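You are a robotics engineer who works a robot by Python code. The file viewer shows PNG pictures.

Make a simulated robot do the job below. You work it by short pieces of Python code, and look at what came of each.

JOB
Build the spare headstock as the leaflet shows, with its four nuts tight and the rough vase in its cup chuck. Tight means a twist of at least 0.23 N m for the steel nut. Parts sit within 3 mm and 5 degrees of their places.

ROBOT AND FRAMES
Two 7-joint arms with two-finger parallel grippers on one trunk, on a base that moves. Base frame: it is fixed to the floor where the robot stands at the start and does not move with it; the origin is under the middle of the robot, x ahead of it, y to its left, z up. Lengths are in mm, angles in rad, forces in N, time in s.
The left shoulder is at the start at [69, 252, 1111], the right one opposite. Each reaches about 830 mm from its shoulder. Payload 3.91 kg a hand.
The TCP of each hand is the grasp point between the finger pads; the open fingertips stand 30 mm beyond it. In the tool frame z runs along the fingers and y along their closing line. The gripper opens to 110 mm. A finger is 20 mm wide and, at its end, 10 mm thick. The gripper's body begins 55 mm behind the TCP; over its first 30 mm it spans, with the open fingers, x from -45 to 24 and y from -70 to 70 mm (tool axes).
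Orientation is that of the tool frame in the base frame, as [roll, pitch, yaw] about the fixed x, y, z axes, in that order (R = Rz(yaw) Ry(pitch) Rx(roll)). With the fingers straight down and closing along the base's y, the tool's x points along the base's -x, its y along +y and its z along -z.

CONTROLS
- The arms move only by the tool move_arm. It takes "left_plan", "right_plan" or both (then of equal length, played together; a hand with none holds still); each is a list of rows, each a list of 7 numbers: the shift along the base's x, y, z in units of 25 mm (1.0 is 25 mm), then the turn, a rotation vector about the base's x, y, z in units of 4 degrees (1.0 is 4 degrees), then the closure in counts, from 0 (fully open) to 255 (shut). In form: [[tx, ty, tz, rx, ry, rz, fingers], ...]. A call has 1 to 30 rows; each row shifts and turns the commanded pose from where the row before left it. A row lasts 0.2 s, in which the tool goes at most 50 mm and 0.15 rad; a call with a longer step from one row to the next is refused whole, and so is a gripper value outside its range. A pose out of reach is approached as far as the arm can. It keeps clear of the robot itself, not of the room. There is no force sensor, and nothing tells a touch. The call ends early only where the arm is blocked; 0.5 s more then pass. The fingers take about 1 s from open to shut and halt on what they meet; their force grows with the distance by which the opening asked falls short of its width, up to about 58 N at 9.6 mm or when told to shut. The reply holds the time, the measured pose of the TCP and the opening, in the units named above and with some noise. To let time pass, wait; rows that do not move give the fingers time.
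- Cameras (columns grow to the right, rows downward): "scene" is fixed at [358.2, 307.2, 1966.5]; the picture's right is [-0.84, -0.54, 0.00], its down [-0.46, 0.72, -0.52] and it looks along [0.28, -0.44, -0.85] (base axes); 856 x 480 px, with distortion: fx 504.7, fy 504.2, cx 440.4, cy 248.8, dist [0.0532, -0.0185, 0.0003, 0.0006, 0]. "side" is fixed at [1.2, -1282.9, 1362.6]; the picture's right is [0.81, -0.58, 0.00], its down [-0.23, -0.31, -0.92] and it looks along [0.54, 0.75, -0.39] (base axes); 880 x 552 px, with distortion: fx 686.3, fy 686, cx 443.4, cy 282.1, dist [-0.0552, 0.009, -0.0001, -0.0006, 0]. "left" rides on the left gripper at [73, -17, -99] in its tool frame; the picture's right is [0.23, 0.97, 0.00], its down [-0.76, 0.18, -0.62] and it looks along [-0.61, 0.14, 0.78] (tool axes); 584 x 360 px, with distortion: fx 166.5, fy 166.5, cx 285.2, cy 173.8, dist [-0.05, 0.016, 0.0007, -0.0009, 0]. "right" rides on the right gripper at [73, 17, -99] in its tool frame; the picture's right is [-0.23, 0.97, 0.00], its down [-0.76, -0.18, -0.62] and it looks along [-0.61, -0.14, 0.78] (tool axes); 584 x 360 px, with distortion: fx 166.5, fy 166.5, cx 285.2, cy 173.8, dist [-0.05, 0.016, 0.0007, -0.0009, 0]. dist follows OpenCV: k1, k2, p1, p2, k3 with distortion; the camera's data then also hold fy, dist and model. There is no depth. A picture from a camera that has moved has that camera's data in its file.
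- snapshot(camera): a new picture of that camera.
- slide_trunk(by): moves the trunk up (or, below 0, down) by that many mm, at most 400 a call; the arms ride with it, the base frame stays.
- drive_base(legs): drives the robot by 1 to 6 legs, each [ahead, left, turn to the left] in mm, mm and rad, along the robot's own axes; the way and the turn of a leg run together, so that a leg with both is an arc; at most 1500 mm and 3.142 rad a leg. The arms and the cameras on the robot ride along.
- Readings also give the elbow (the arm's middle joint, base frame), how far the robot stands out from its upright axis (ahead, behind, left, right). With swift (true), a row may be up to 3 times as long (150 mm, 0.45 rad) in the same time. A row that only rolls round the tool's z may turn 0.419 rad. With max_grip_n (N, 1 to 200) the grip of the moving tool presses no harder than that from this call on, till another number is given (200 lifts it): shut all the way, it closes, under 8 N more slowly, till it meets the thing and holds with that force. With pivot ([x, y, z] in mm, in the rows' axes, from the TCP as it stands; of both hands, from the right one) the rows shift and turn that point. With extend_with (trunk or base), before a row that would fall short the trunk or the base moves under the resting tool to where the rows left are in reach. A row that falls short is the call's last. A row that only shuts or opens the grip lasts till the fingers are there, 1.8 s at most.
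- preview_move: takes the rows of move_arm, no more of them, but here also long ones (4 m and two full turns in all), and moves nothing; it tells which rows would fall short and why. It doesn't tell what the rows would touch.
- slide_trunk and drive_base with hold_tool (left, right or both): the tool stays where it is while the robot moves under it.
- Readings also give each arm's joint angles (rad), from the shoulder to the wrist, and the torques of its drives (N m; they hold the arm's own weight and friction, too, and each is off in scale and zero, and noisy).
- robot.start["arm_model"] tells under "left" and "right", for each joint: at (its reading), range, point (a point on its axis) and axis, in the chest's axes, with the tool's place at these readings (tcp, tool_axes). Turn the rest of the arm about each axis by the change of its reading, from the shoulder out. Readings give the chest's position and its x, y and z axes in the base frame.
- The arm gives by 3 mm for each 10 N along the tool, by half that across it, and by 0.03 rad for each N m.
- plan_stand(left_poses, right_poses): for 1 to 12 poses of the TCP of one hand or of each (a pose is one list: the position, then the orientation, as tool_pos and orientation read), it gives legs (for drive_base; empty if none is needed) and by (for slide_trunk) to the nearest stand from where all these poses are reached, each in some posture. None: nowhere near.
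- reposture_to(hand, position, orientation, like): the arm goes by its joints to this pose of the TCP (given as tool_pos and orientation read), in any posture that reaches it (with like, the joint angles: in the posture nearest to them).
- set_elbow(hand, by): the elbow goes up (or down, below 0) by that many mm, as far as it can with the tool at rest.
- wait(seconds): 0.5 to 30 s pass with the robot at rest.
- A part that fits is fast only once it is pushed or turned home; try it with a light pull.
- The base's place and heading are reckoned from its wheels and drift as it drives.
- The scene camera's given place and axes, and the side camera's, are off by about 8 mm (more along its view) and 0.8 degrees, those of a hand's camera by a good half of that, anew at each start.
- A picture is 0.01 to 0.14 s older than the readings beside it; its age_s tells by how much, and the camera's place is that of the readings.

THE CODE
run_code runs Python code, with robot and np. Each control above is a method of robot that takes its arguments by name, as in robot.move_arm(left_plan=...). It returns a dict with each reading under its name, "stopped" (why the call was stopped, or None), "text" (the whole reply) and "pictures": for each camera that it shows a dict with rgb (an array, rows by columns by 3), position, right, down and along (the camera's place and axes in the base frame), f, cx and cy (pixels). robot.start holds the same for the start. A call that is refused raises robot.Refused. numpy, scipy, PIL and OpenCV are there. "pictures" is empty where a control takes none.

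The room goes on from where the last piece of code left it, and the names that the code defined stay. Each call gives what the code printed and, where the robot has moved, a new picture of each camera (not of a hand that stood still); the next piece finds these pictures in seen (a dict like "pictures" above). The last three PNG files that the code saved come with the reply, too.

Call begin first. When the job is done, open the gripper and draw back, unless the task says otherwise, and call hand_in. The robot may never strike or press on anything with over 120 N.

Request:
begin()

```text
The code runs in /workdir/runs/start0.
time: 0.0
left_tool_pos: [430.2, -33.9, 1180.7]
left_orientation: [3.141, 0.0, 3.141]
left_finger_gap: 110.3
left_joint angles: [2.529, 0.079, -1.335, 1.396, 1.991, -1.89, 1.442]
left_joint torques: [17.06, 3.64, 7.55, -2.5, 0.11, 0.11, -0.01]
left_elbow: [368.5, 248.2, 1264.5]
right_tool_pos: [340.5, -374.3, 1172.4]
right_orientation: [-3.141, 0.001, -3.141]
right_finger_gap: 110.1
right_joint angles: [0.578, 2.114, 0.438, 2.028, -0.852, 1.728, -2.522]
right_joint torques: [6.91, 9.53, 4.95, -3.26, -0.06, 0.13, -0.03]
right_elbow: [80.6, -529.9, 1294.0]
trunk travel left (down, up): [-375.0, 139.0]
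robot x, y, heading: [-3.4, -2.2, 0.002]
stands out: [478.0, 300.0, 317.0, 611.0]
chest position: [51.1, 0.8, 1119.9]
chest axes: [[0.8749, 0.0, -0.4843], [0.0, 1.0, 0.0], [0.4843, 0.0, 0.8749]]
at 0 s; pictures: scene, right, left, side
```

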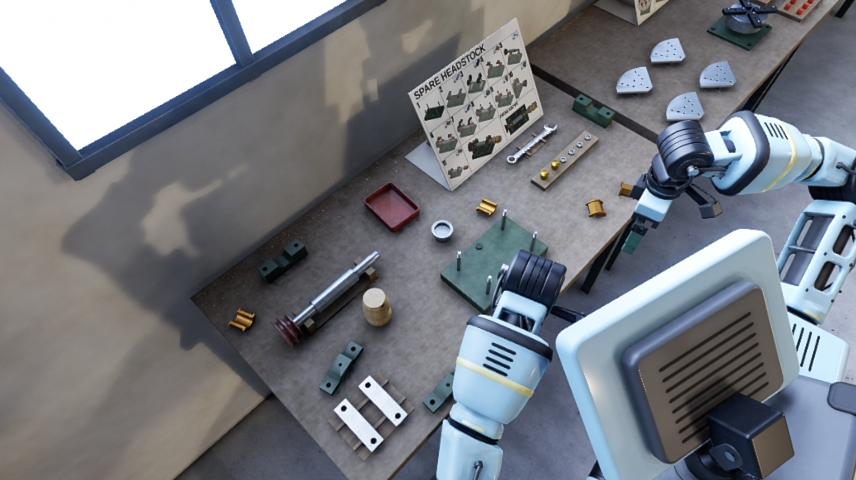

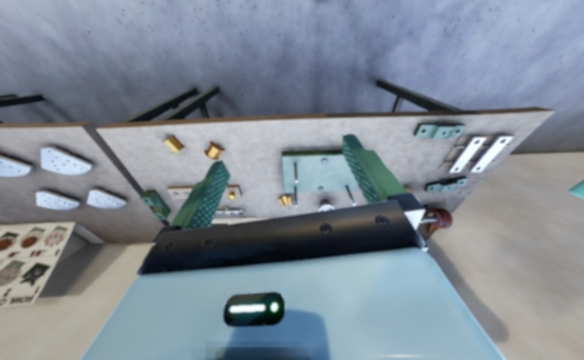

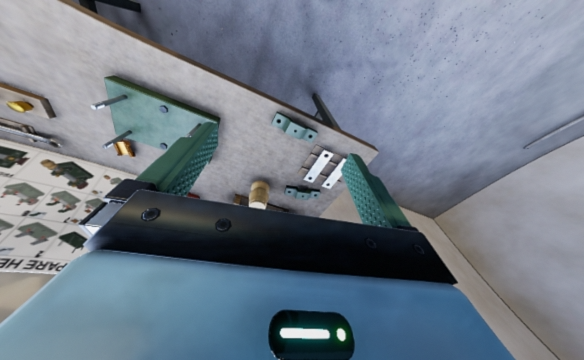

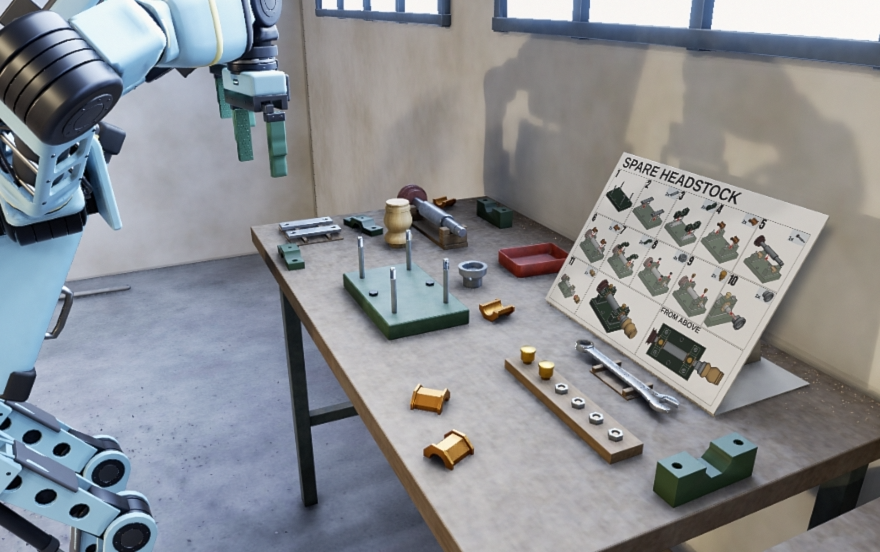

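```python
import cv2, os, json
from PIL import Image
print(robot.start.keys())
for k,v in robot.start.items():
    if k not in('pictures','text'): print(k, v)
for c,p in robot.start['pictures'].items():
    print(c,{k:(v if k!='rgb' else v.shape) for k,v in p.items()})
def crop(p,box,s=4,name='crop.png'):
    im=p['rgb'] if isinstance(p,dict) else p
    x0,y0,x1,y1=box
    c=cv2.resize(np.ascontiguousarray(im[y0:y1,x0:x1]),None,fx=s,fy=s,interpolation=cv2.INTER_CUBIC)
    Image.fromarray(c).save(name)
P=robot.start['pictures']
crop(P['side'],(540,140,840,430),4,'a.png')
crop(P['scene'],(395,10,555,200),6,'b.png')
print(os.listdir('.'))
```

```text
dict_keys(['stopped', 'text', 'time', 'left_tool_pos', 'left_orientation', 'left_finger_gap', 'left_joint angles', 'left_joint torques', 'left_elbow', 'right_tool_pos', 'right_orientation', 'right_finger_gap', 'right_joint angles', 'right_joint torques', 'right_elbow', 'trunk travel left (down, up)', 'robot x, y, heading', 'stands out', 'chest position', 'chest axes', 'pictures', 'arm_model'])
stopped None
time 0.0
left_tool_pos [430.2, -33.9, 1180.7]
left_orientation [3.141, 0.0, 3.141]
left_finger_gap 110.3
left_joint angles [2.529, 0.079, -1.335, 1.396, 1.991, -1.89, 1.442]
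left_joint torques [17.06, 3.64, 7.55, -2.5, 0.11, 0.11, -0.01]
left_elbow [368.5, 248.2, 1264.5]
right_tool_pos [340.5, -374.3, 1172.4]
right_orientation [-3.141, 0.001, -3.141]
right_finger_gap 110.1
right_joint angles [0.578, 2.114, 0.438, 2.028, -0.852, 1.728, -2.522]
right_joint torques [6.91, 9.53, 4.95, -3.26, -0.06, 0.13, -0.03]
right_elbow [80.6, -529.9, 1294.0]
trunk travel left (down, up) [-375.0, 139.0]
robot x, y, heading [-3.4, -2.2, 0.002]
stands out [478.0, 300.0, 317.0, 611.0]
chest position [51.1, 0.8, 1119.9]
chest axes [[0.8749, 0.0, -0.4843], [0.0, 1.0, 0.0], [0.4843, 0.0, 0.8749]]
arm_model {'left': {'at': [2.52846, 0.07837, -1.3357, 1.39696, 1.99072, -1.89072, 1.44217], 'range': [[-1.15192, 2.96706], [-0.40143, 2.56563], [-2.56563, 2.56563], [0.03491, 2.51327], [-2.86234, 2.86234], [-2.00713, 2.00713], [-3.00197, 3.00197]], 'point': [[20.0, 182.0, 0.0], [20.0, 252.0, 0.0], [77.3, 259.8, 81.4], [206.5, 248.9, 277.2], [219.8, 163.7, 333.2], [210.3, -32.9, 403.0], [237.0, -32.9, 354.9]], 'axis': [[0.0, -1.0, 0.0], [-0.8178, 0.0, 0.5755], [-0.5737, -0.0782, -0.8153], [0.8058, -0.2322, -0.5447], [0.0453, 0.9414, -0.3343], [-0.8677, -0.1288, -0.4802], [-0.4842, -0.0001, 0.875]], 'slides': [False, False, False, False, False, False, False], 'tcp': [302.3, -32.9, 236.7], 'tool_axes': [[-0.875, -0.0005, -0.4842], [-0.0005, 1.0, -0.0001], [0.4842, 0.0001, -0.875]]}, 'right': {'at': [0.57753, 2.11412, 0.43773, 2.02737, -0.85102, 1.72788, -2.52183], 'range': [[-1.15192, 2.96706], [-0.40143, 2.56563], [-2.56563, 2.56563], [0.03491, 2.51327], [-2.86234, 2.86234], [-2.00713, 2.00713], [-3.00197, 3.00197]], 'point': [[20.0, -182.0, 0.0], [20.0, -252.0, 0.0], [-8.2, -337.5, 43.2], [-57.1, -530.3, 168.1], [4.4, -494.0, 242.0], [135.5, -374.1, 351.8], [162.1, -374.1,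 303.7]], 'axis': [[0.0, -1.0, 0.0], [-0.8378, 0.0, -0.546], [-0.2822, -0.856, 0.4331], [-0.7785, 0.4682, 0.4181], [0.6276, 0.5741, 0.5258], [-0.5086, 0.8137, -0.2814], [0.484, -0.0001, -0.8751]], 'slides': [False, False, False, False, False, False, False], 'tcp': [227.5, -374.1, 185.6], 'tool_axes': [[-0.8751, -0.0005, -0.484], [-0.0004, 1.0, -0.0003], [0.484, -0.0001, -0.8751]]}}
scene {'position': array([ 358.2,  307.2, 1966.5]), 'right': array([-0.8414, -0.5405,  0.    ]), 'down': array([-0.4611,  0.7177, -0.5218]), 'along': array([ 0.282, -0.439, -0.853]), 'f': 504.7, 'cx': 440.4, 'cy': 248.8, 'fy': 504.2, 'dist': array([ 0.0532, -0.0185,  0.0003,  0.0006,  0.    ]), 'model': 'radial', 'age_s': 0.108, 'rgb': (480, 856, 3)}
right {'position': array([ 267.2, -356.1, 1271.2]), 'right': array([ 0.2267,  0.974 , -0.0015]), 'down': array([ 0.7619, -0.1763,  0.6232]), 'along': array([ 0.6067, -0.1425, -0.7821]), 'f': 166.5, 'cx': 285.2, 'cy': 173.8, 'fy': 166.5, 'dist': array([-0.05  ,  0.016 ,  0.0007, -0.0009,  0.    ]), 'model': 'radial', 'age_s': 0.121, 'rgb': (360, 584, 3)}
left {'position': array([ 357.3,  -49.1, 1279. ]), 'right': array([-0.2273,  0.9738, -0.    ]), 'down': array([0.7613, 0.1777, 0.6235]), 'along': array([ 0.6072,  0.1416, -0.7818]), 'f': 166.5, 'cx': 285.2, 'cy': 173.8, 'fy': 166.5, 'dist': array([-0.05  ,  0.016 ,  0.0007, -0.0009,  0.    ]), 'model': 'radial', 'age_s': 0.102, 'rgb': (360, 584, 3)}
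side {'position': array([ 1.2000e+00, -1.2829e+03,  1.3626e+03]), 'right': array([ 0.8132, -0.582 ,  0.    ]), 'down': array([-0.2252, -0.3146, -0.9221]), 'along': array([ 0.5367,  0.7498, -0.3869]), 'f': 686.3, 'cx': 443.4, 'cy': 282.1, 'fy': 686.0, 'dist': array([-0.0552,  0.009 , -0.0001, -0.0006,  0.    ]), 'model': 'radial', 'age_s': 0.12, 'rgb': (552, 880, 3)}
['now.json', '.link', '.new', 'a.png', '.mark', '.shown', 'printed.txt', 'pics', 'b.png']
at 0 s; pictures: a.png, b.png
```

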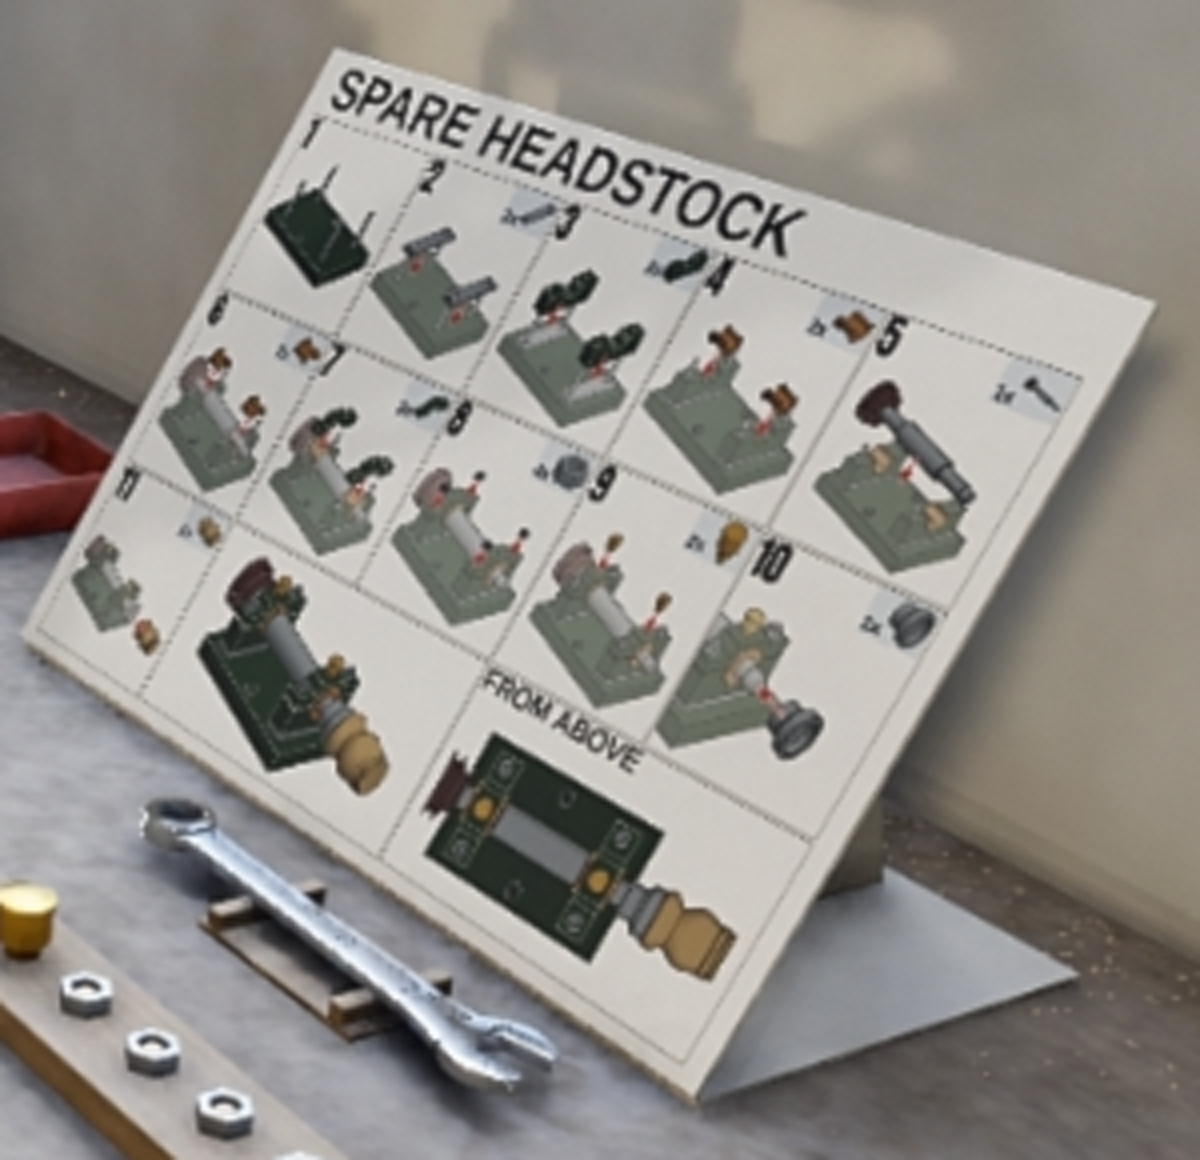

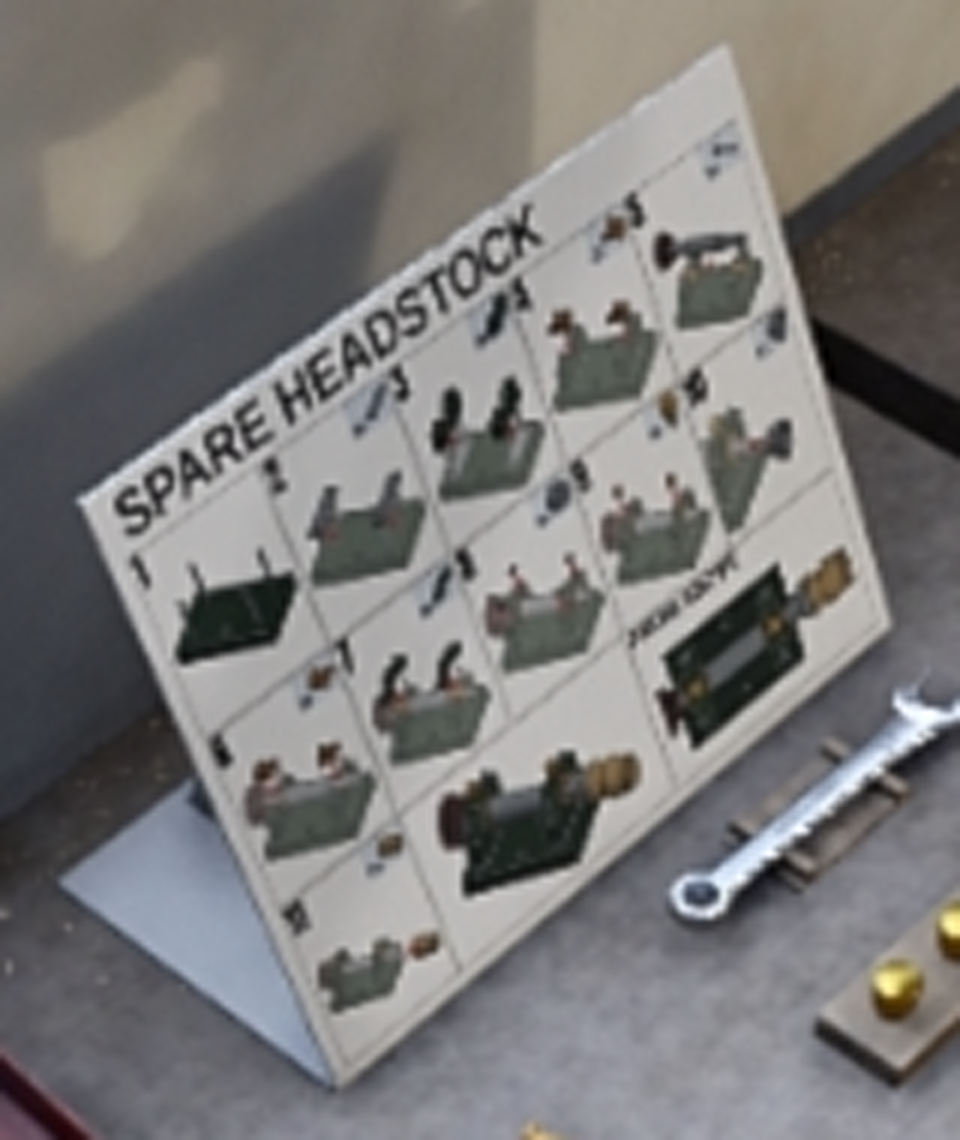

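```python
from scipy.spatial.transform import Rotation as Rot
from scipy.optimize import least_squares
np.set_printoptions(precision=2,suppress=True,linewidth=150)
def K(p): return np.array([[p['f'],0,p['cx']],[0,p['fy'],p['cy']],[0,0,1.]])
def Rc(p):
    M=np.stack([p['right'],p['down'],p['along']],1).astype(float)
    u,s,vt=np.linalg.svd(M); return u@vt
def ray(p,uv):
    uv=np.array(uv,float).reshape(-1,1,2)
    n=cv2.undistortPointsIter(uv,K(p),np.array(p['dist'],float),None,None,(cv2.TERM_CRITERIA_COUNT|cv2.TERM_CRITERIA_EPS,50,1e-9)).reshape(-1,2)
    d=np.c_[n,np.ones(len(n))]@Rc(p).T
    d/=np.linalg.norm(d,axis=1,keepdims=True)
    return d if len(d)>1 else d[0]
def proj(p,X):
    X=np.array(X,float); one=X.ndim==1; X=X.reshape(-1,3)
    c=(X-p['position'])@Rc(p)
    x=c[:,0]/c[:,2]; y=c[:,1]/c[:,2]; k1,k2,p1,p2,k3=p['dist']
    r2=x*x+y*y; f=1+k1*r2+k2*r2*r2+k3*r2**3
    xd=x*f+2*p1*x*y+p2*(r2+2*x*x); yd=y*f+p1*(r2+2*y*y)+2*p2*x*y
    o=np.c_[p['f']*xd+p['cx'],p['fy']*yd+p['cy']]
    return o[0] if one else o
def onz(p,uv,z):
    d=ray(p,uv); o=np.array(p['position'],float)
    t=(z-o[2])/d[...,2]
    return o+d*(t[...,None] if d.ndim>1 else t)
def tri(*obs):
    A=np.zeros((3,3));b=np.zeros(3)
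    for p,uv in obs:
        d=ray(p,uv);M=np.eye(3)-np.outer(d,d);A+=M;b+=M@p['position']
    X=np.linalg.solve(A,b)
    return X,[round(float(np.linalg.norm(proj(p,X)-uv)),1) for p,uv in obs]
def crop(p,box,s=4,name='crop.png',grid=20,marks=None,gamma=1.0):
    im=p['rgb'] if isinstance(p,dict) else p
    x0,y0,x1,y1=[int(v) for v in box]
    x0=max(x0,0);y0=max(y0,0);x1=min(x1,im.shape[1]);y1=min(y1,im.shape[0])
    c=cv2.resize(np.ascontiguousarray(im[y0:y1,x0:x1]),None,fx=s,fy=s,interpolation=cv2.INTER_CUBIC)
    if gamma!=1: c=(255*(c/255.)**gamma).astype(np.uint8)
    if grid:
        for x in range((x0//grid+1)*grid,x1,grid):
            X=int((x-x0+.5)*s); cv2.line(c,(X,0),(X,8),(255,255,0),1); cv2.putText(c,str(x),(X-12,20),0,0.4,(255,255,0),1)
        for y in range((y0//grid+1)*grid,y1,grid):
            Y=int((y-y0+.5)*s); cv2.line(c,(0,Y),(8,Y),(255,255,0),1); cv2.putText(c,str(y),(10,Y+4),0,0.4,(255,255,0),1)
    if marks is not None:
        for m in np.array(marks).reshape(-1,2):
            cv2.circle(c,(int((m[0]-x0+.5)*s),int((m[1]-y0+.5)*s)),2,(255,0,255),-1)
    if name: Image.fromarray(c).save(name)
    return c
S0=P['side'];C0=P['scene']
crop(S0,(240,170,590,380),4,'a.png')
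crop(S0,(390,320,780,520),4,'b.png')
crop(C0,(210,170,570,470),4,'c.png')
```

```text
at 0 s; pictures: a.png, b.png, c.png
```

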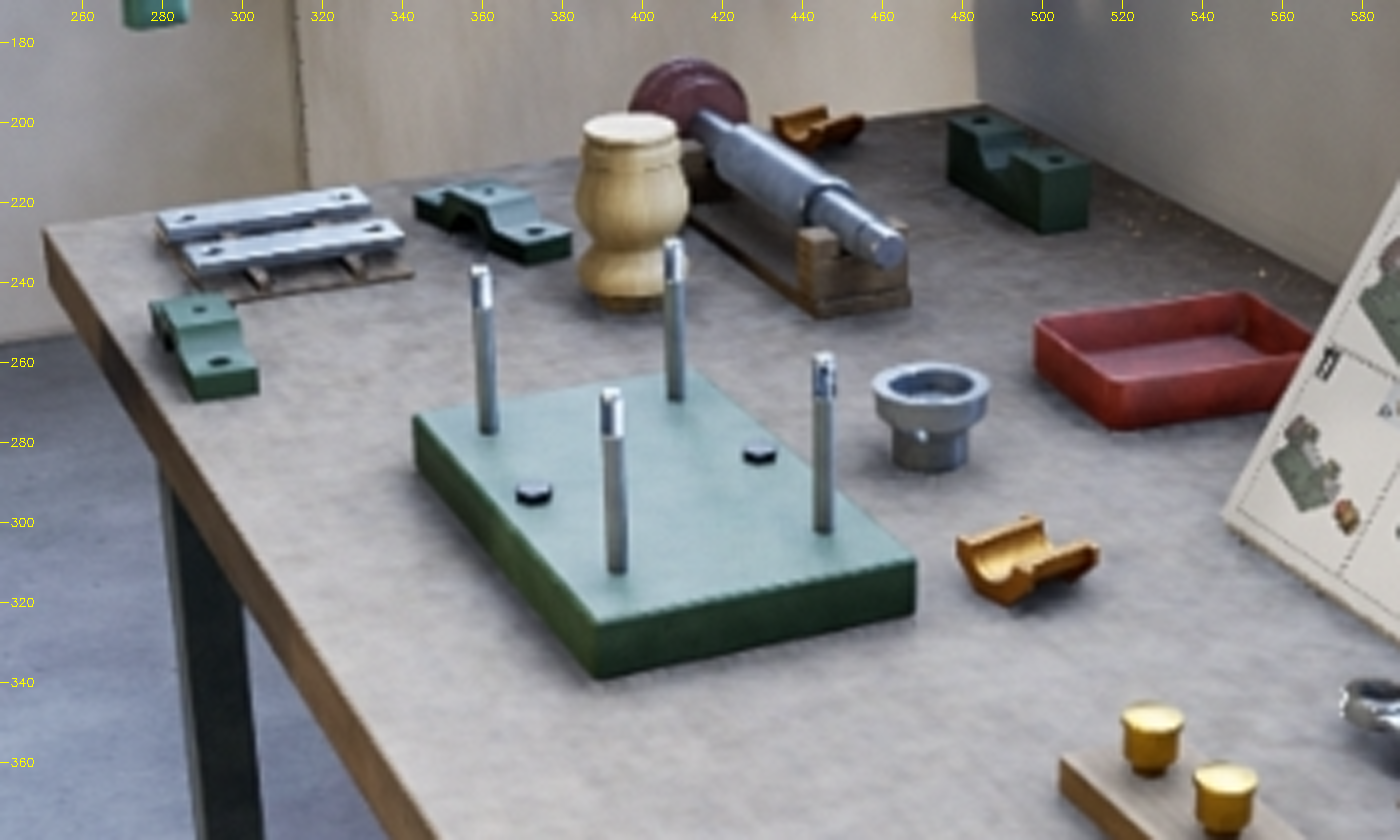

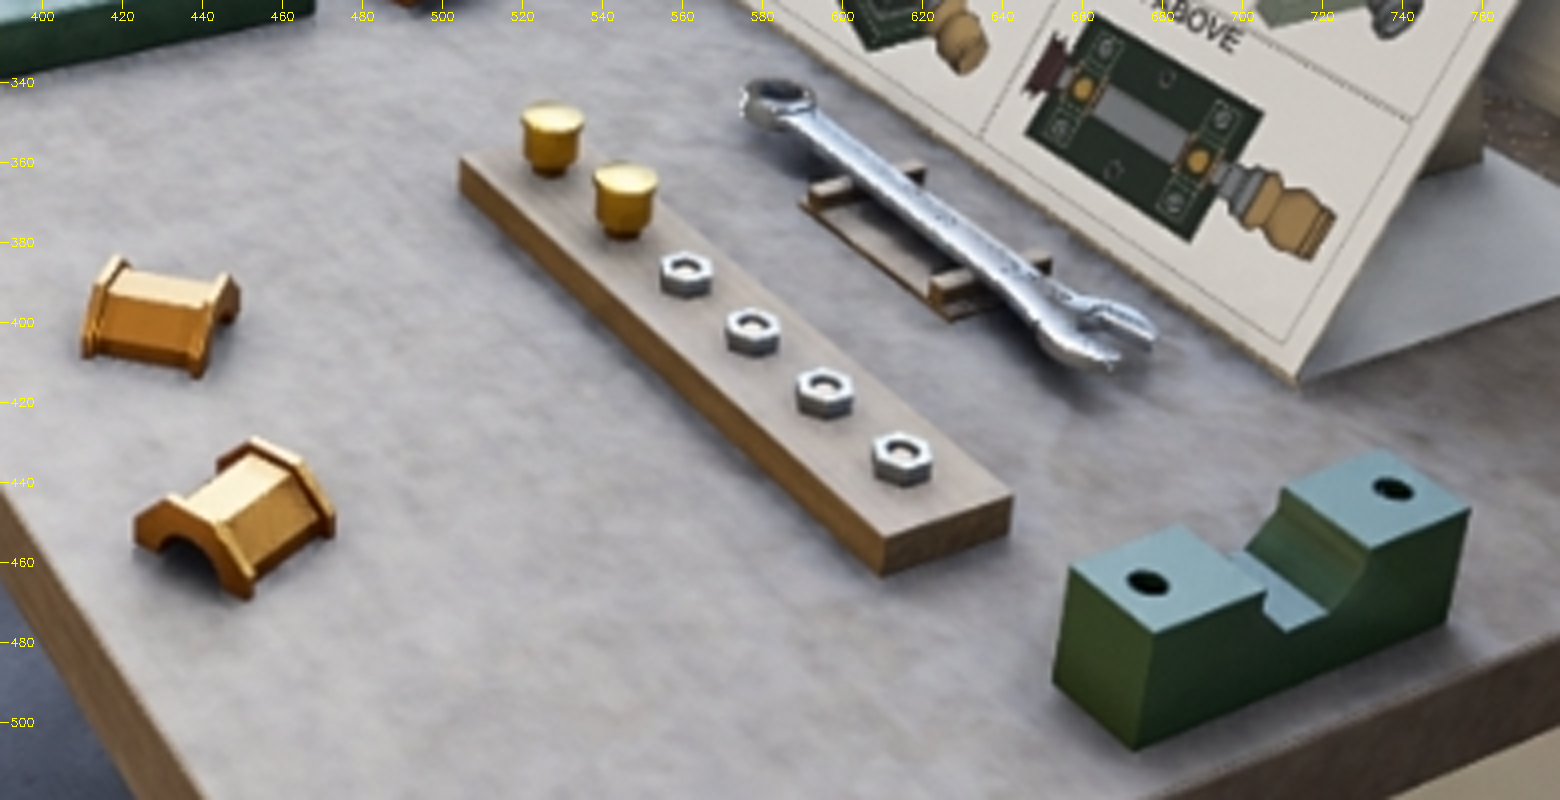

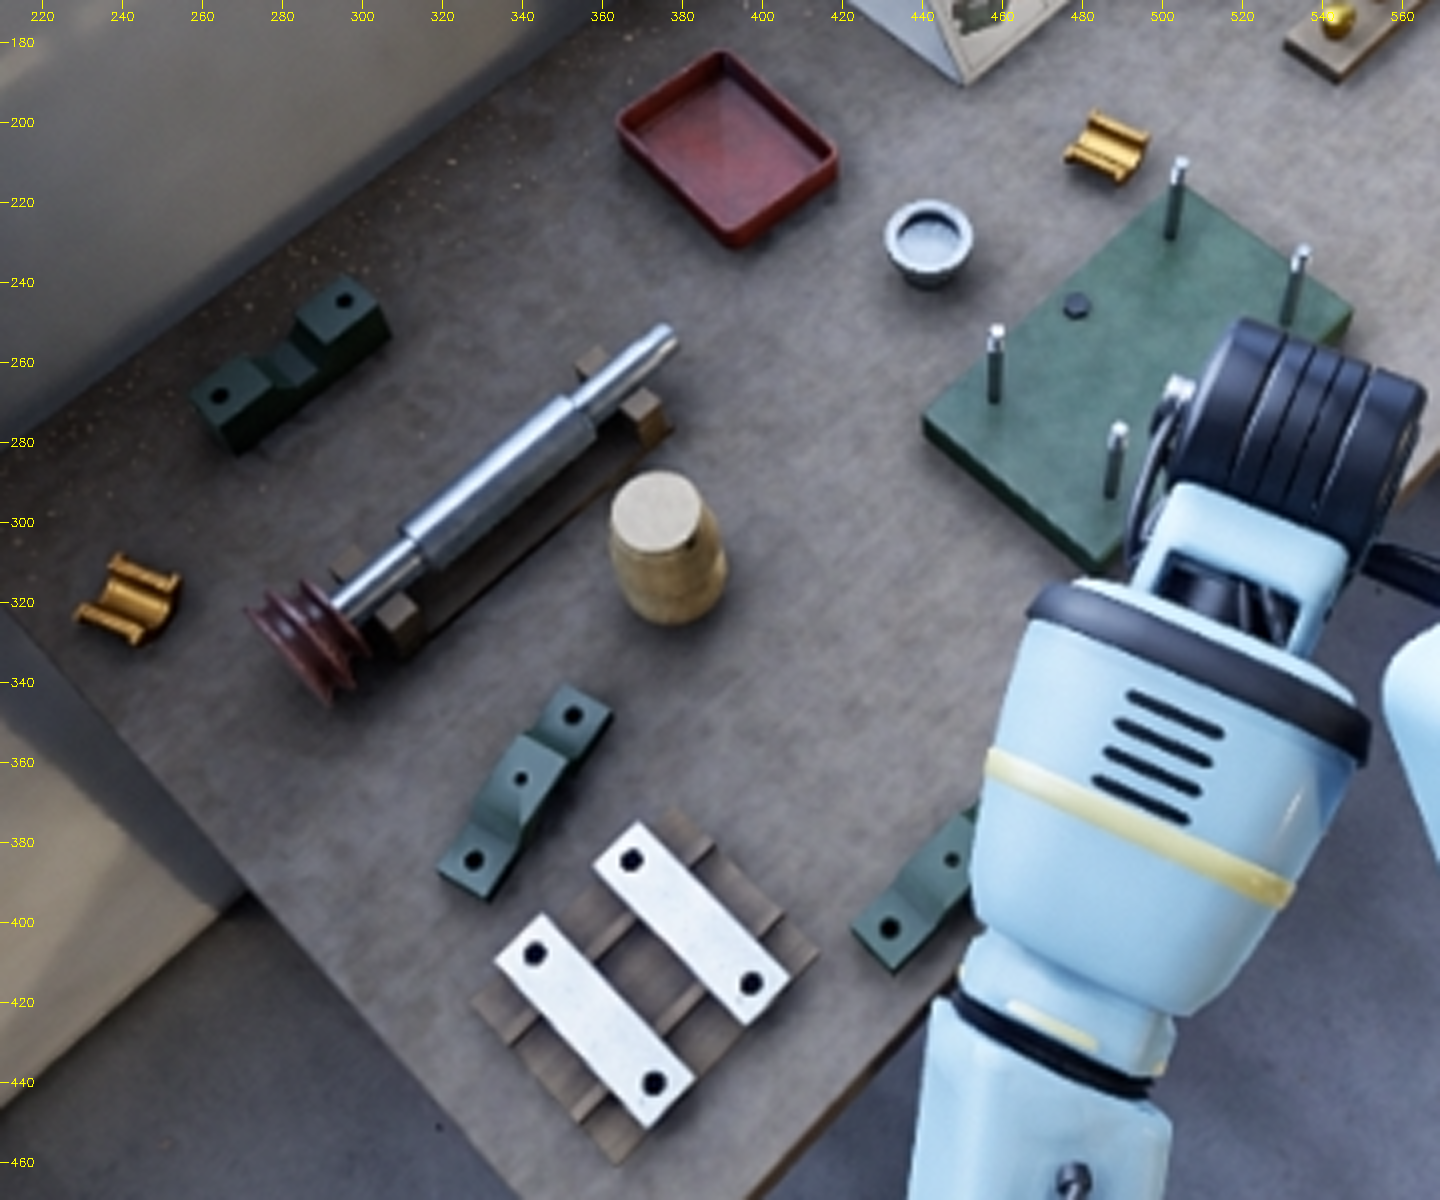

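```python
def cp(x,y,box,s): return (box[0]+x/s-.5, box[1]+y/s-.5)
a=lambda x,y:cp(x,y,(240,170),4); b=lambda x,y:cp(x,y,(390,320),4); c=lambda x,y:cp(x,y,(210,170),4)
crop(C0,(490,80,670,240),6,'a.png')
corr={'stud far-right top':(a(824,356),c(1181,161)),'stud near-right top':(a(611,392),c(1303,249)),'stud far-left top':(a(673,241),c(997,329)),'stud near-left top':(a(481,268),c(1120,427)),
'stud FR base':(a(823,530),c(1171,237)),'stud FL base':(a(676,399),c(994,400)),'stud NL base':(a(489,432),c(1111,495)),
'plate NR':(a(599,624),c(1352,310)),'plate FR':(a(915,559),c(1190,186)),'plate FL':(a(692,368),c(922,415)),'plate NL':(a(413,416),c(1097,560)),
'chuck top':(a(932,382),c(929,236)),'vase top':(a(631,127),c(656,511)),'spindle nose':(a(888,250),c(672,333)),
'block L hole1':(a(1056,159),c(344,300)),'block L hole2':(a(981,120),c(219,396)),
'cap1 mid':(a(489,190),c(520,778)),'cap1 h':(a(535,231),c(573,715)),'cap2 mid':(a(199,309),c(952,859)),
'shim2 hole far':(a(379,229),c(631,860)),'shim2 hole near':(a(206,252),c(751,983)),'shim1 far':(a(347,197),c(535,953)),'shim1 near':(a(177,218),c(654,1083)),
'shell3':(a(1028,560),c(1108,148)),'shell4':(a(818,128),c(128,598)),
'leaflet BL':((546,299),(452,191)),'leaflet BR':((714,415),(543,114)),'leaflet TL':((624,152),(408,93)),'leaflet TR':((829,215),(516,17)),
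'table NL':((251,227),(368,497))
}
W={}
for k,(u,v) in corr.items():
    X,e=tri((S0,u),(C0,v)); W[k]=X; print(k,X,e)
```

```text
stud far-right top [ 628.15 -402.93  948.78] [4.0, 2.7]
stud near-right top [ 534.45 -384.48  948.7 ] [3.9, 2.7]
stud far-left top [ 660.   -236.77  948.95] [3.4, 2.7]
stud near-left top [ 566.51 -218.32  949.45] [3.6, 2.9]
stud FR base [ 626.35 -402.42  867.98] [4.8, 3.2]
stud FL base [ 659.29 -235.32  867.73] [4.0, 3.1]
stud NL base [ 565.47 -217.38  867.32] [4.2, 3.3]
plate NR [ 503.   -417.3   864.64] [5.4, 3.4]
plate FR [ 638.48 -448.04  866.54] [6.5, 4.1]
plate FL [ 690.96 -202.25  866.65] [3.5, 2.8]
plate NL [ 549.47 -175.    866.21] [3.2, 2.6]
chuck top [ 756.3  -312.09  878.11] [4.2, 3.1]
vase top [761.78 -35.54 940.45] [3.2, 3.1]
spindle nose [ 847.7  -158.1   885.88] [2.9, 2.5]
block L hole1 [1040.46  -69.18  880.5 ] [3.2, 3.1]
block L hole2 [1058.28   25.03  880.18] [3.0, 3.1]
cap1 mid [753.85 114.59 868.43] [2.6, 2.8]
cap1 h [756.82  66.61 854.65] [2.8, 2.8]
cap2 mid [526.59  23.39 867.99] [2.9, 2.9]
shim2 hole far [678.46 115.74 857.73] [3.3, 3.6]
shim2 hole near [581.26 135.35 858.94] [2.0, 2.1]
shim1 far [691.55 183.41 857.73] [3.2, 3.6]
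shim1 near [593.8  203.62 859.38] [1.6, 1.8]
shell3 [ 700.94 -453.05  852.61] [4.3, 2.8]
shell4 [1022.93  149.92  853.05] [2.1, 2.3]
leaflet BL [ 814.47 -456.24  842.53] [5.3, 3.4]
leaflet BR [ 735.52 -865.75  842.23] [7.1, 3.0]
leaflet TL [ 963.39 -482.76 1100.53] [4.4, 3.3]
leaflet TR [ 881.48 -893.17 1101.41] [6.9, 3.3]
table NL [543.24 292.19 838.11] [1.9, 2.3]
at 0 s; pictures: a.png
```

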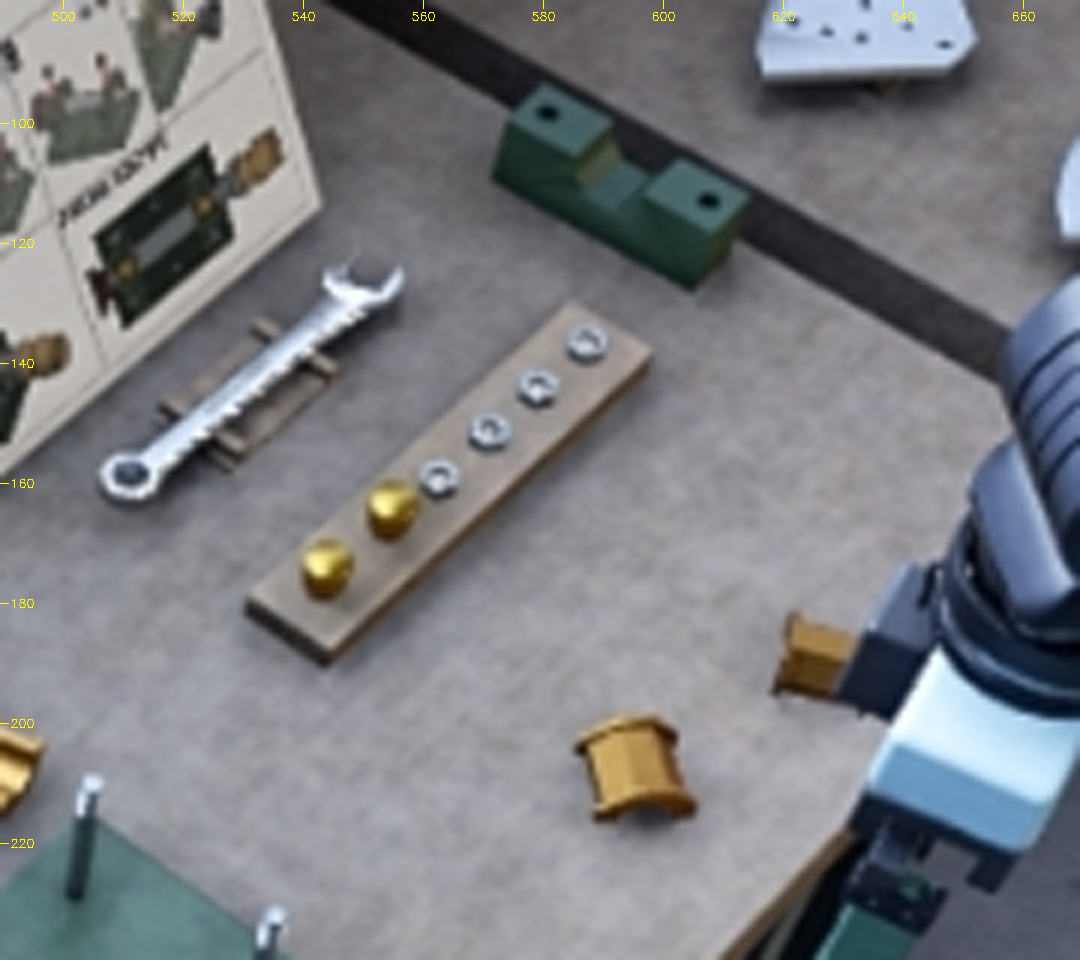

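```python
TH=np.radians(-11.0)
def Rdown(yaw): # yaw=0: tool x -> -base x, closing along base y
    return Rot.from_euler('z',yaw).as_matrix()@np.diag([-1.,1,-1])
def eul(R): return Rot.from_matrix(R).as_euler('xyz')
def pose(p,R): return [float(v) for v in list(p)+list(eul(R))]
def show(r): print({k:v for k,v in r.items() if k not in('pictures','text')})
plate=[597,-310]
for name,ps in {'plateL':[pose([597,-310,900],Rdown(TH)),pose([597,-310,1050],Rdown(TH))],
 'blockL':[pose([1049,-22,885],Rdown(TH+np.pi/2))],'shell4':[pose([1023,150,875],Rdown(TH))],'spindle':[pose([870,-30,890],Rdown(TH+np.pi/2))],
 'shims':[pose([640,195,885],Rdown(TH))],
 'all':[pose([597,-310,900],Rdown(TH)),pose([1049,-22,885],Rdown(TH+np.pi/2)),pose([1023,150,875],Rdown(TH)),pose([640,195,885],Rdown(TH))]}.items():
    r=robot.plan_stand(left_poses=ps); print(name,r if r is None else r['text'])
r=robot.plan_stand(right_poses=[pose([597,-310,900],Rdown(TH)),pose([560,-900,885],Rdown(TH))]); print(r)
```

```text
plateL legs: [[225.0, -225.0, 0.0]]
by: 0.0
blockL legs: [[375.0, -75.0, 0.0], [0.0, 0.0, -0.524]]
by: 0.0
shell4 legs: [[375.0, -75.0, 0.0], [0.0, 0.0, -0.262]]
by: 0.0
spindle legs: [[375.0, 0.0, 0.0]]
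by: 0.0
shims legs: [[75.0, 0.0, 0.0]]
by: 0.0
all legs: [[375.0, -225.0, 0.0], [0.0, 0.0, -0.524]]
by: 100.0
{'stopped': None, 'text': 'legs: [[225.0, -225.0, 0.0]]\nby: 0.0', 'legs': [[225.0, -225.0, 0.0]], 'by': 0.0, 'pictures': {}}
at 0 s; pictures: scene, side
```

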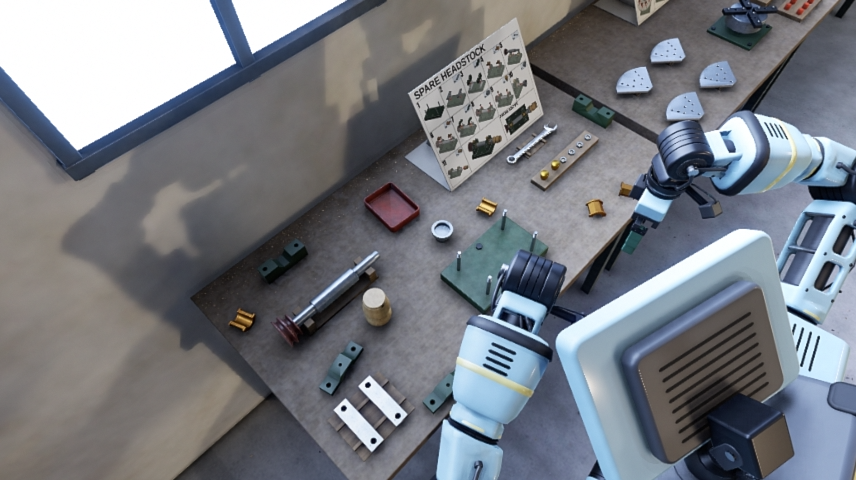

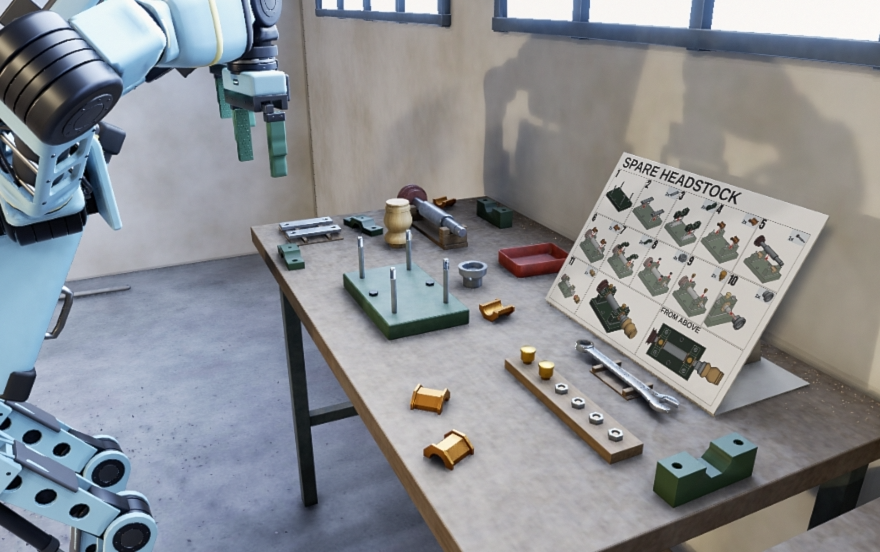

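```python
def ony(p,uv,y):
    d=ray(p,uv);o=p['position'];return o+d*(y-o[1])/d[1]
for n,uv in {'knee1':(130,468),'knee2':(157,538),'chestplate low':(120,228),'belly':(72,292),'hip':(35,385)}.items():
    print(n,[ony(S0,uv,y) for y in(-100,0,100)])
print('leg foot',onz(S0,(310,503),0), 'crossbar',ony(S0,(312,418),230))
AM=robot.start['arm_model']
ST={'r':robot.start}
def fk_chest(h,q,alljoints=False):
    m=AM[h];R=np.eye(3);t=np.zeros(3);pts=[];axs=[]
    for i in range(7):
        a=np.array(m['axis'][i]);a=a/np.linalg.norm(a);p=np.array(m['point'][i])
        pts.append(R@p+t);axs.append(R@a)
        Ri=Rot.from_rotvec(a*(q[i]-m['at'][i])).as_matrix()
        t=R@(p-Ri@p)+t;R=R@Ri
    T=np.array(m['tool_axes']).T
    u,s,vt=np.linalg.svd(T);T=u@vt
    if alljoints: return R@np.array(m['tcp'])+t,R@T,np.array(pts),np.array(axs)
    return R@np.array(m['tcp'])+t,R@T
def chest(r=None):
    r=r or ST['r']; A=np.array(r['chest axes']).T;u,s,vt=np.linalg.svd(A)
    return np.array(r['chest position']),u@vt
def fk(h,q,r=None):
    c,A=chest(r);p,R=fk_chest(h,q);return c+A@p,A@R
for h in('left','right'):
    p,R=fk(h,robot.start[h+'_joint angles']);print(p,eul(R))
def ik(h,p,R,q0,r=None,w=0.02):
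    lo,hi=np.array(AM[h]['range']).T
    def f(q):
        pp,RR=fk(h,q,r);return np.r_[(pp-p)/100,Rot.from_matrix(RR@R.T).as_rotvec()*2,w*(q-q0)*0.1]
    s=least_squares(f,np.clip(q0,lo+.011,hi-.011),bounds=(lo+.01,hi-.01))
    return s.x,np.linalg.norm(s.fun[:6])*100
def tp(h,r=None):
    r=r or ST['r'];return np.array(r[h+'_tool_pos'],float),Rot.from_euler('xyz',r[h+'_orientation']).as_matrix()
def upd(r):
    ST['r']=r
    if r.get('stopped'): print('STOPPED:',r['stopped'])
    return r
def st(h=None,r=None):
    r=r or ST['r']
    for hh in ([h] if h else ['left','right']):
        print(hh,'pos',r[hh+'_tool_pos'],'ori',r[hh+'_orientation'],'gap',r[hh+'_finger_gap'],'\n   q',r[hh+'_joint angles'],'tau',r[hh+'_joint torques'],'elb',r[hh+'_elbow'])
    print('   t',r['time'],'base',r['robot x, y, heading'],'chest',r['chest position'],r['chest axes'][0],r['trunk travel left (down, up)'])
r=robot.snapshot(camera='left'); print(r.keys()); print(r['text'])
```

```text
knee1 [array([ 125.44, -100.  ,  550.43]), array([135.94,   0.  , 481.77]), array([146.44, 100.  , 413.11])]
knee2 [array([ 144.65, -100.  ,  369.35]), array([156.78,   0.  , 285.38]), array([168.91, 100.  , 201.41])]
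chestplate low [array([ 188.92, -100.  , 1010.41]), array([204.79,   0.  , 980.64]), array([220.65, 100.  , 950.86])]
belly [array([  97.49, -100.  ,  917.8 ]), array([105.63,   0.  , 880.2 ]), array([113.77, 100.  , 842.59])]
hip [array([  11.17, -100.  ,  770.46]), array([ 12.01,   0.  , 720.4 ]), array([ 12.85, 100.  , 670.35])]
leg foot [605.77 229.79   0.  ] crossbar [636.61 230.   282.86]
[ 430.43  -32.06 1181.16] [-3.14  0.   -3.14]
[ 339.98 -373.35 1172.16] [-3.14  0.   -3.14]
dict_keys(['stopped', 'text', 'taken', 'pictures'])
taken
at 0 s; pictures: none, as the robot has not moved
```

```python
U=np.array([np.cos(TH),np.sin(TH),0]);V=np.array([-np.sin(TH),np.cos(TH),0]);Z=np.array([0,0,1.])
def B(u,v,z): return U*u+V*v+Z*z
def toB(X): X=np.array(X);return np.stack([X@U,X@V,X@Z],-1)
def drive_to(u,v,head=TH,**kw):
    x,y,h=ST['r']['robot x, y, heading'];T=B(u,v,0)
    dh=head-h
    d=np.array([T[0]-x,T[1]-y]);legs=[]
    if abs(dh)>0.02: legs.append([0.,0.,float(dh)]);h=head
    legs.append([float(d[0]*np.cos(h)+d[1]*np.sin(h)),float(-d[0]*np.sin(h)+d[1]*np.cos(h)),0.])
    print(legs)
    return upd(robot.drive_base(legs=legs,**kw))
for k,X in W.items(): print(k,toB(X))
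r=drive_to(230,-190);st();print(r['text'])
```

```text
stud far-right top [ 693.5  -275.67  948.78]
stud near-right top [ 597.99 -275.44  948.7 ]
stud far-left top [ 693.06 -106.48  948.95]
stud near-left top [ 597.76 -106.21  949.45]
stud FR base [ 691.63 -275.52  867.98]
stud FL base [ 692.08 -105.2   867.73]
stud NL base [ 596.56 -105.49  867.32]
plate NR [ 573.38 -313.65  864.64]
plate FR [ 712.24 -317.98  866.54]
plate FL [716.86 -66.69 866.65]
plate NL [572.76 -66.94 866.21]
chuck top [ 801.96 -162.05  878.11]
vase top [754.57 110.47 940.45]
spindle nose [862.29   6.55 885.88]
block L hole1 [1034.54  130.62  880.5 ]
block L hole2 [1034.06  226.5   880.18]
cap1 mid [718.14 256.32 868.43]
cap1 h [730.21 209.79 854.65]
cap2 mid [512.45 123.44 867.99]
shim2 hole far [643.91 243.07 857.73]
shim2 hole near [544.75 243.77 858.94]
shim1 far [643.85 312.   857.73]
shim1 near [544.03 313.19 859.38]
shell3 [ 774.51 -310.98  852.61]
shell4 [975.53 342.35 853.05]
leaflet BL [ 886.56 -292.45  842.53]
leaflet BR [ 887.2  -709.5   842.23]
leaflet TL [1037.8  -290.07 1100.53]
leaflet TR [1035.71 -708.56 1101.41]
table NL [477.5  390.48 838.11]
[[0.0, 0.0, -0.19398621771937624], [232.91775263389366, -187.19166961213492, 0.0]]
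left pos [603.6, -336.3, 1181.4] ori [-3.141, -0.001, 2.952] gap 110.3 
   q [2.529, 0.079, -1.335, 1.396, 1.991, -1.89, 1.442] tau [17.03, 3.29, 7.45, -2.45, 0.12, 0.11, -0.03] elb [593.9, -47.2, 1262.6]
right pos [450.8, -655.3, 1172.7] ori [-3.14, 0.0, 2.952] gap 110.1 
   q [0.578, 2.114, 0.438, 2.028, -0.852, 1.728, -2.522] tau [6.86, 9.3, 4.89, -3.57, -0.06, 0.14, -0.1] elb [167.9, -761.4, 1295.0]
   t 3.6 base [183.8, -221.8, -0.186] chest [236.7, -234.1, 1120.1] [0.8593, -0.1646, -0.4842] [-375.0, 139.0]
time: 3.6
left_tool_pos: [603.6, -336.3, 1181.4]
left_orientation: [-3.141, -0.001, 2.952]
left_finger_gap: 110.3
left_joint angles: [2.529, 0.079, -1.335, 1.396, 1.991, -1.89, 1.442]
left_joint torques: [17.03, 3.29, 7.45, -2.45, 0.12, 0.11, -0.03]
left_elbow: [593.9, -47.2, 1262.6]
right_tool_pos: [450.8, -655.3, 1172.7]
right_orientation: [-3.14, 0.0, 2.952]
right_finger_gap: 110.1
right_joint angles: [0.578, 2.114, 0.438, 2.028, -0.852, 1.728, -2.522]
right_joint torques: [6.86, 9.3, 4.89, -3.57, -0.06, 0.14, -0.1]
right_elbow: [167.9, -761.4, 1295.0]
trunk travel left (down, up): [-375.0, 139.0]
robot x, y, heading: [183.8, -221.8, -0.186]
stands out: [478.0, 300.0, 318.0, 611.0]
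chest position: [236.7, -234.1, 1120.1]
chest axes: [[0.8593, -0.1646, -0.4842], [0.188, 0.9822, -0.0002], [0.4756, -0.0908, 0.875]]
at 4 s; pictures: scene, right, left, side
```

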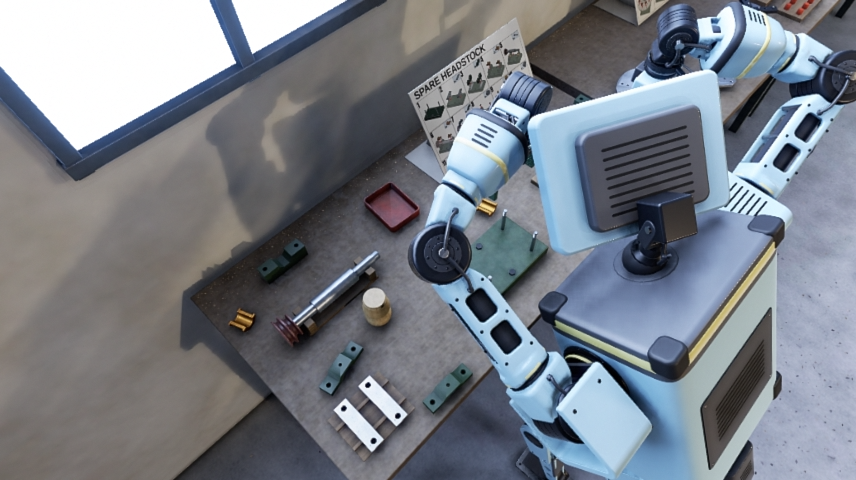

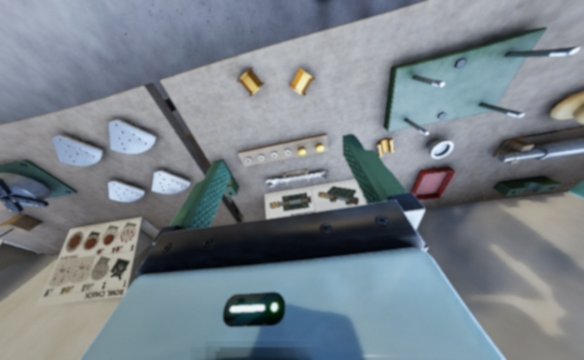

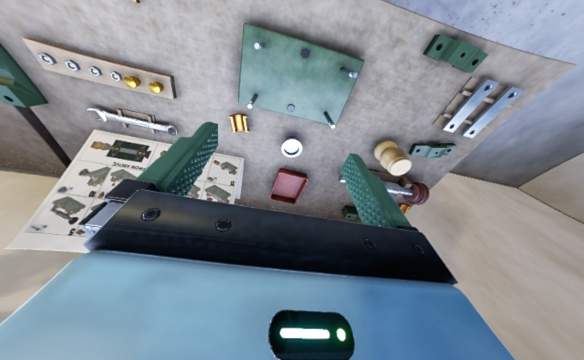

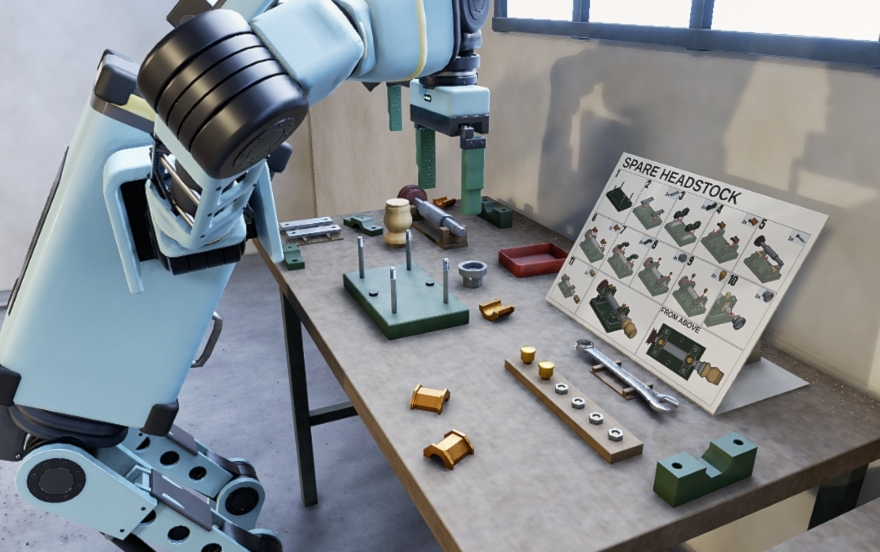

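```python
GR={'left':0,'right':0}
CMD={}
def Rb(yaw=0,pitch=0,roll=0):
    # degrees, bench frame. pitch>0: fingers lean forward (away from robot, toward -tool x); roll>0: fingers lean toward +tool y
    return Rdown(TH+np.radians(yaw))@Rot.from_euler('y',-np.radians(pitch)).as_matrix()@Rot.from_euler('x',-np.radians(roll)).as_matrix()
def mkrows(p0,R0,p1,R1,g,step=40,astep=0.12,n=None):
    d=p1-p0;w=Rot.from_matrix(R1@R0.T).as_rotvec()
    n=n or max(1,int(np.ceil(max(np.linalg.norm(d)/step,np.linalg.norm(w)/astep))))
    return [[*(d/n/25).tolist(),*(np.degrees(w)/n/4).tolist(),float(g)] for i in range(n)]
def cur(h):
    return CMD[h] if h in CMD else tp(h)
def run(h,rows,**kw):
    for i in range(0,len(rows),30):
        r=upd(robot.move_arm(**{h+'_plan':rows[i:i+30]},**kw))
        if r['stopped']: return r
    return r
def goto(h,p=None,R=None,g=None,step=40,astep=0.12,n=None,quiet=False,**kw):
    p0,R0=cur(h)
    p=p0 if p is None else np.array(p,float);R=R0 if R is None else R
    if g is not None: GR[h]=g
    r=run(h,mkrows(p0,R0,p,R,GR[h],step,astep,n),**kw)
    pm,Rm=tp(h)
    if r['stopped']: CMD.pop(h,None)
    else: CMD[h]=(p,R)
    if not quiet: print(h,'at',toB(pm),'err',toB(pm-p),'rot err deg',toB(np.degrees(Rot.from_matrix(Rm@R.T).as_rotvec())),'gap',r[h+'_finger_gap'])
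    return r
def prev(h,p,R,g=None):
    p0,R0=cur(h);r=robot.preview_move(**{h+'_plan':mkrows(p0,R0,np.array(p,float),R,GR[h],100,0.3)});print(r['text']);return r
print(toB(Rb(0,40)[:,2]),toB(Rb(0,0,20)[:,2]))
r=goto('right',B(450,-650,1150),Rb(0));print(r['text'])
prev('left',B(780,-330,1060),Rb(-20,40))
```

```text
[ 0.64  0.   -0.77] [ 0.    0.34 -0.94]
right at [ 449.71 -650.65 1150.8 ] err [-0.29 -0.65  0.8 ] rot err deg [-0.09 -0.    0.14] gap 110.1
time: 5.5
left_tool_pos: [604.0, -336.8, 1181.2]
left_orientation: [-3.141, -0.001, 2.952]
left_finger_gap: 110.3
left_joint angles: [2.529, 0.079, -1.335, 1.396, 1.991, -1.89, 1.442]
left_joint torques: [17.11, 3.19, 7.53, -2.6, 0.12, 0.15, -0.05]
left_elbow: [593.9, -47.2, 1262.6]
right_tool_pos: [317.3, -724.5, 1150.8]
right_orientation: [-3.14, 0.0, 2.952]
right_finger_gap: 110.1
right_joint angles: [1.527, 2.089, -0.396, 2.182, -0.925, 1.932, -2.77]
right_joint torques: [1.18, 6.56, 4.33, -2.53, 0.11, 0.22, -0.13]
right_elbow: [37.0, -751.7, 1216.6]
right joints allow a turn about the tool's z of: [6.109, -0.175]
trunk travel left (down, up): [-375.0, 139.0]
robot x, y, heading: [183.9, -221.9, -0.186]
stands out: [478.0, 299.0, 317.0, 623.0]
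chest position: [237.1, -234.6, 1120.1]
chest axes: [[0.8592, -0.1645, -0.4845], [0.188, 0.9822, 0.0], [0.4759, -0.0911, 0.8748]]
every row is in reach
at 6 s; pictures: scene, right, side
```

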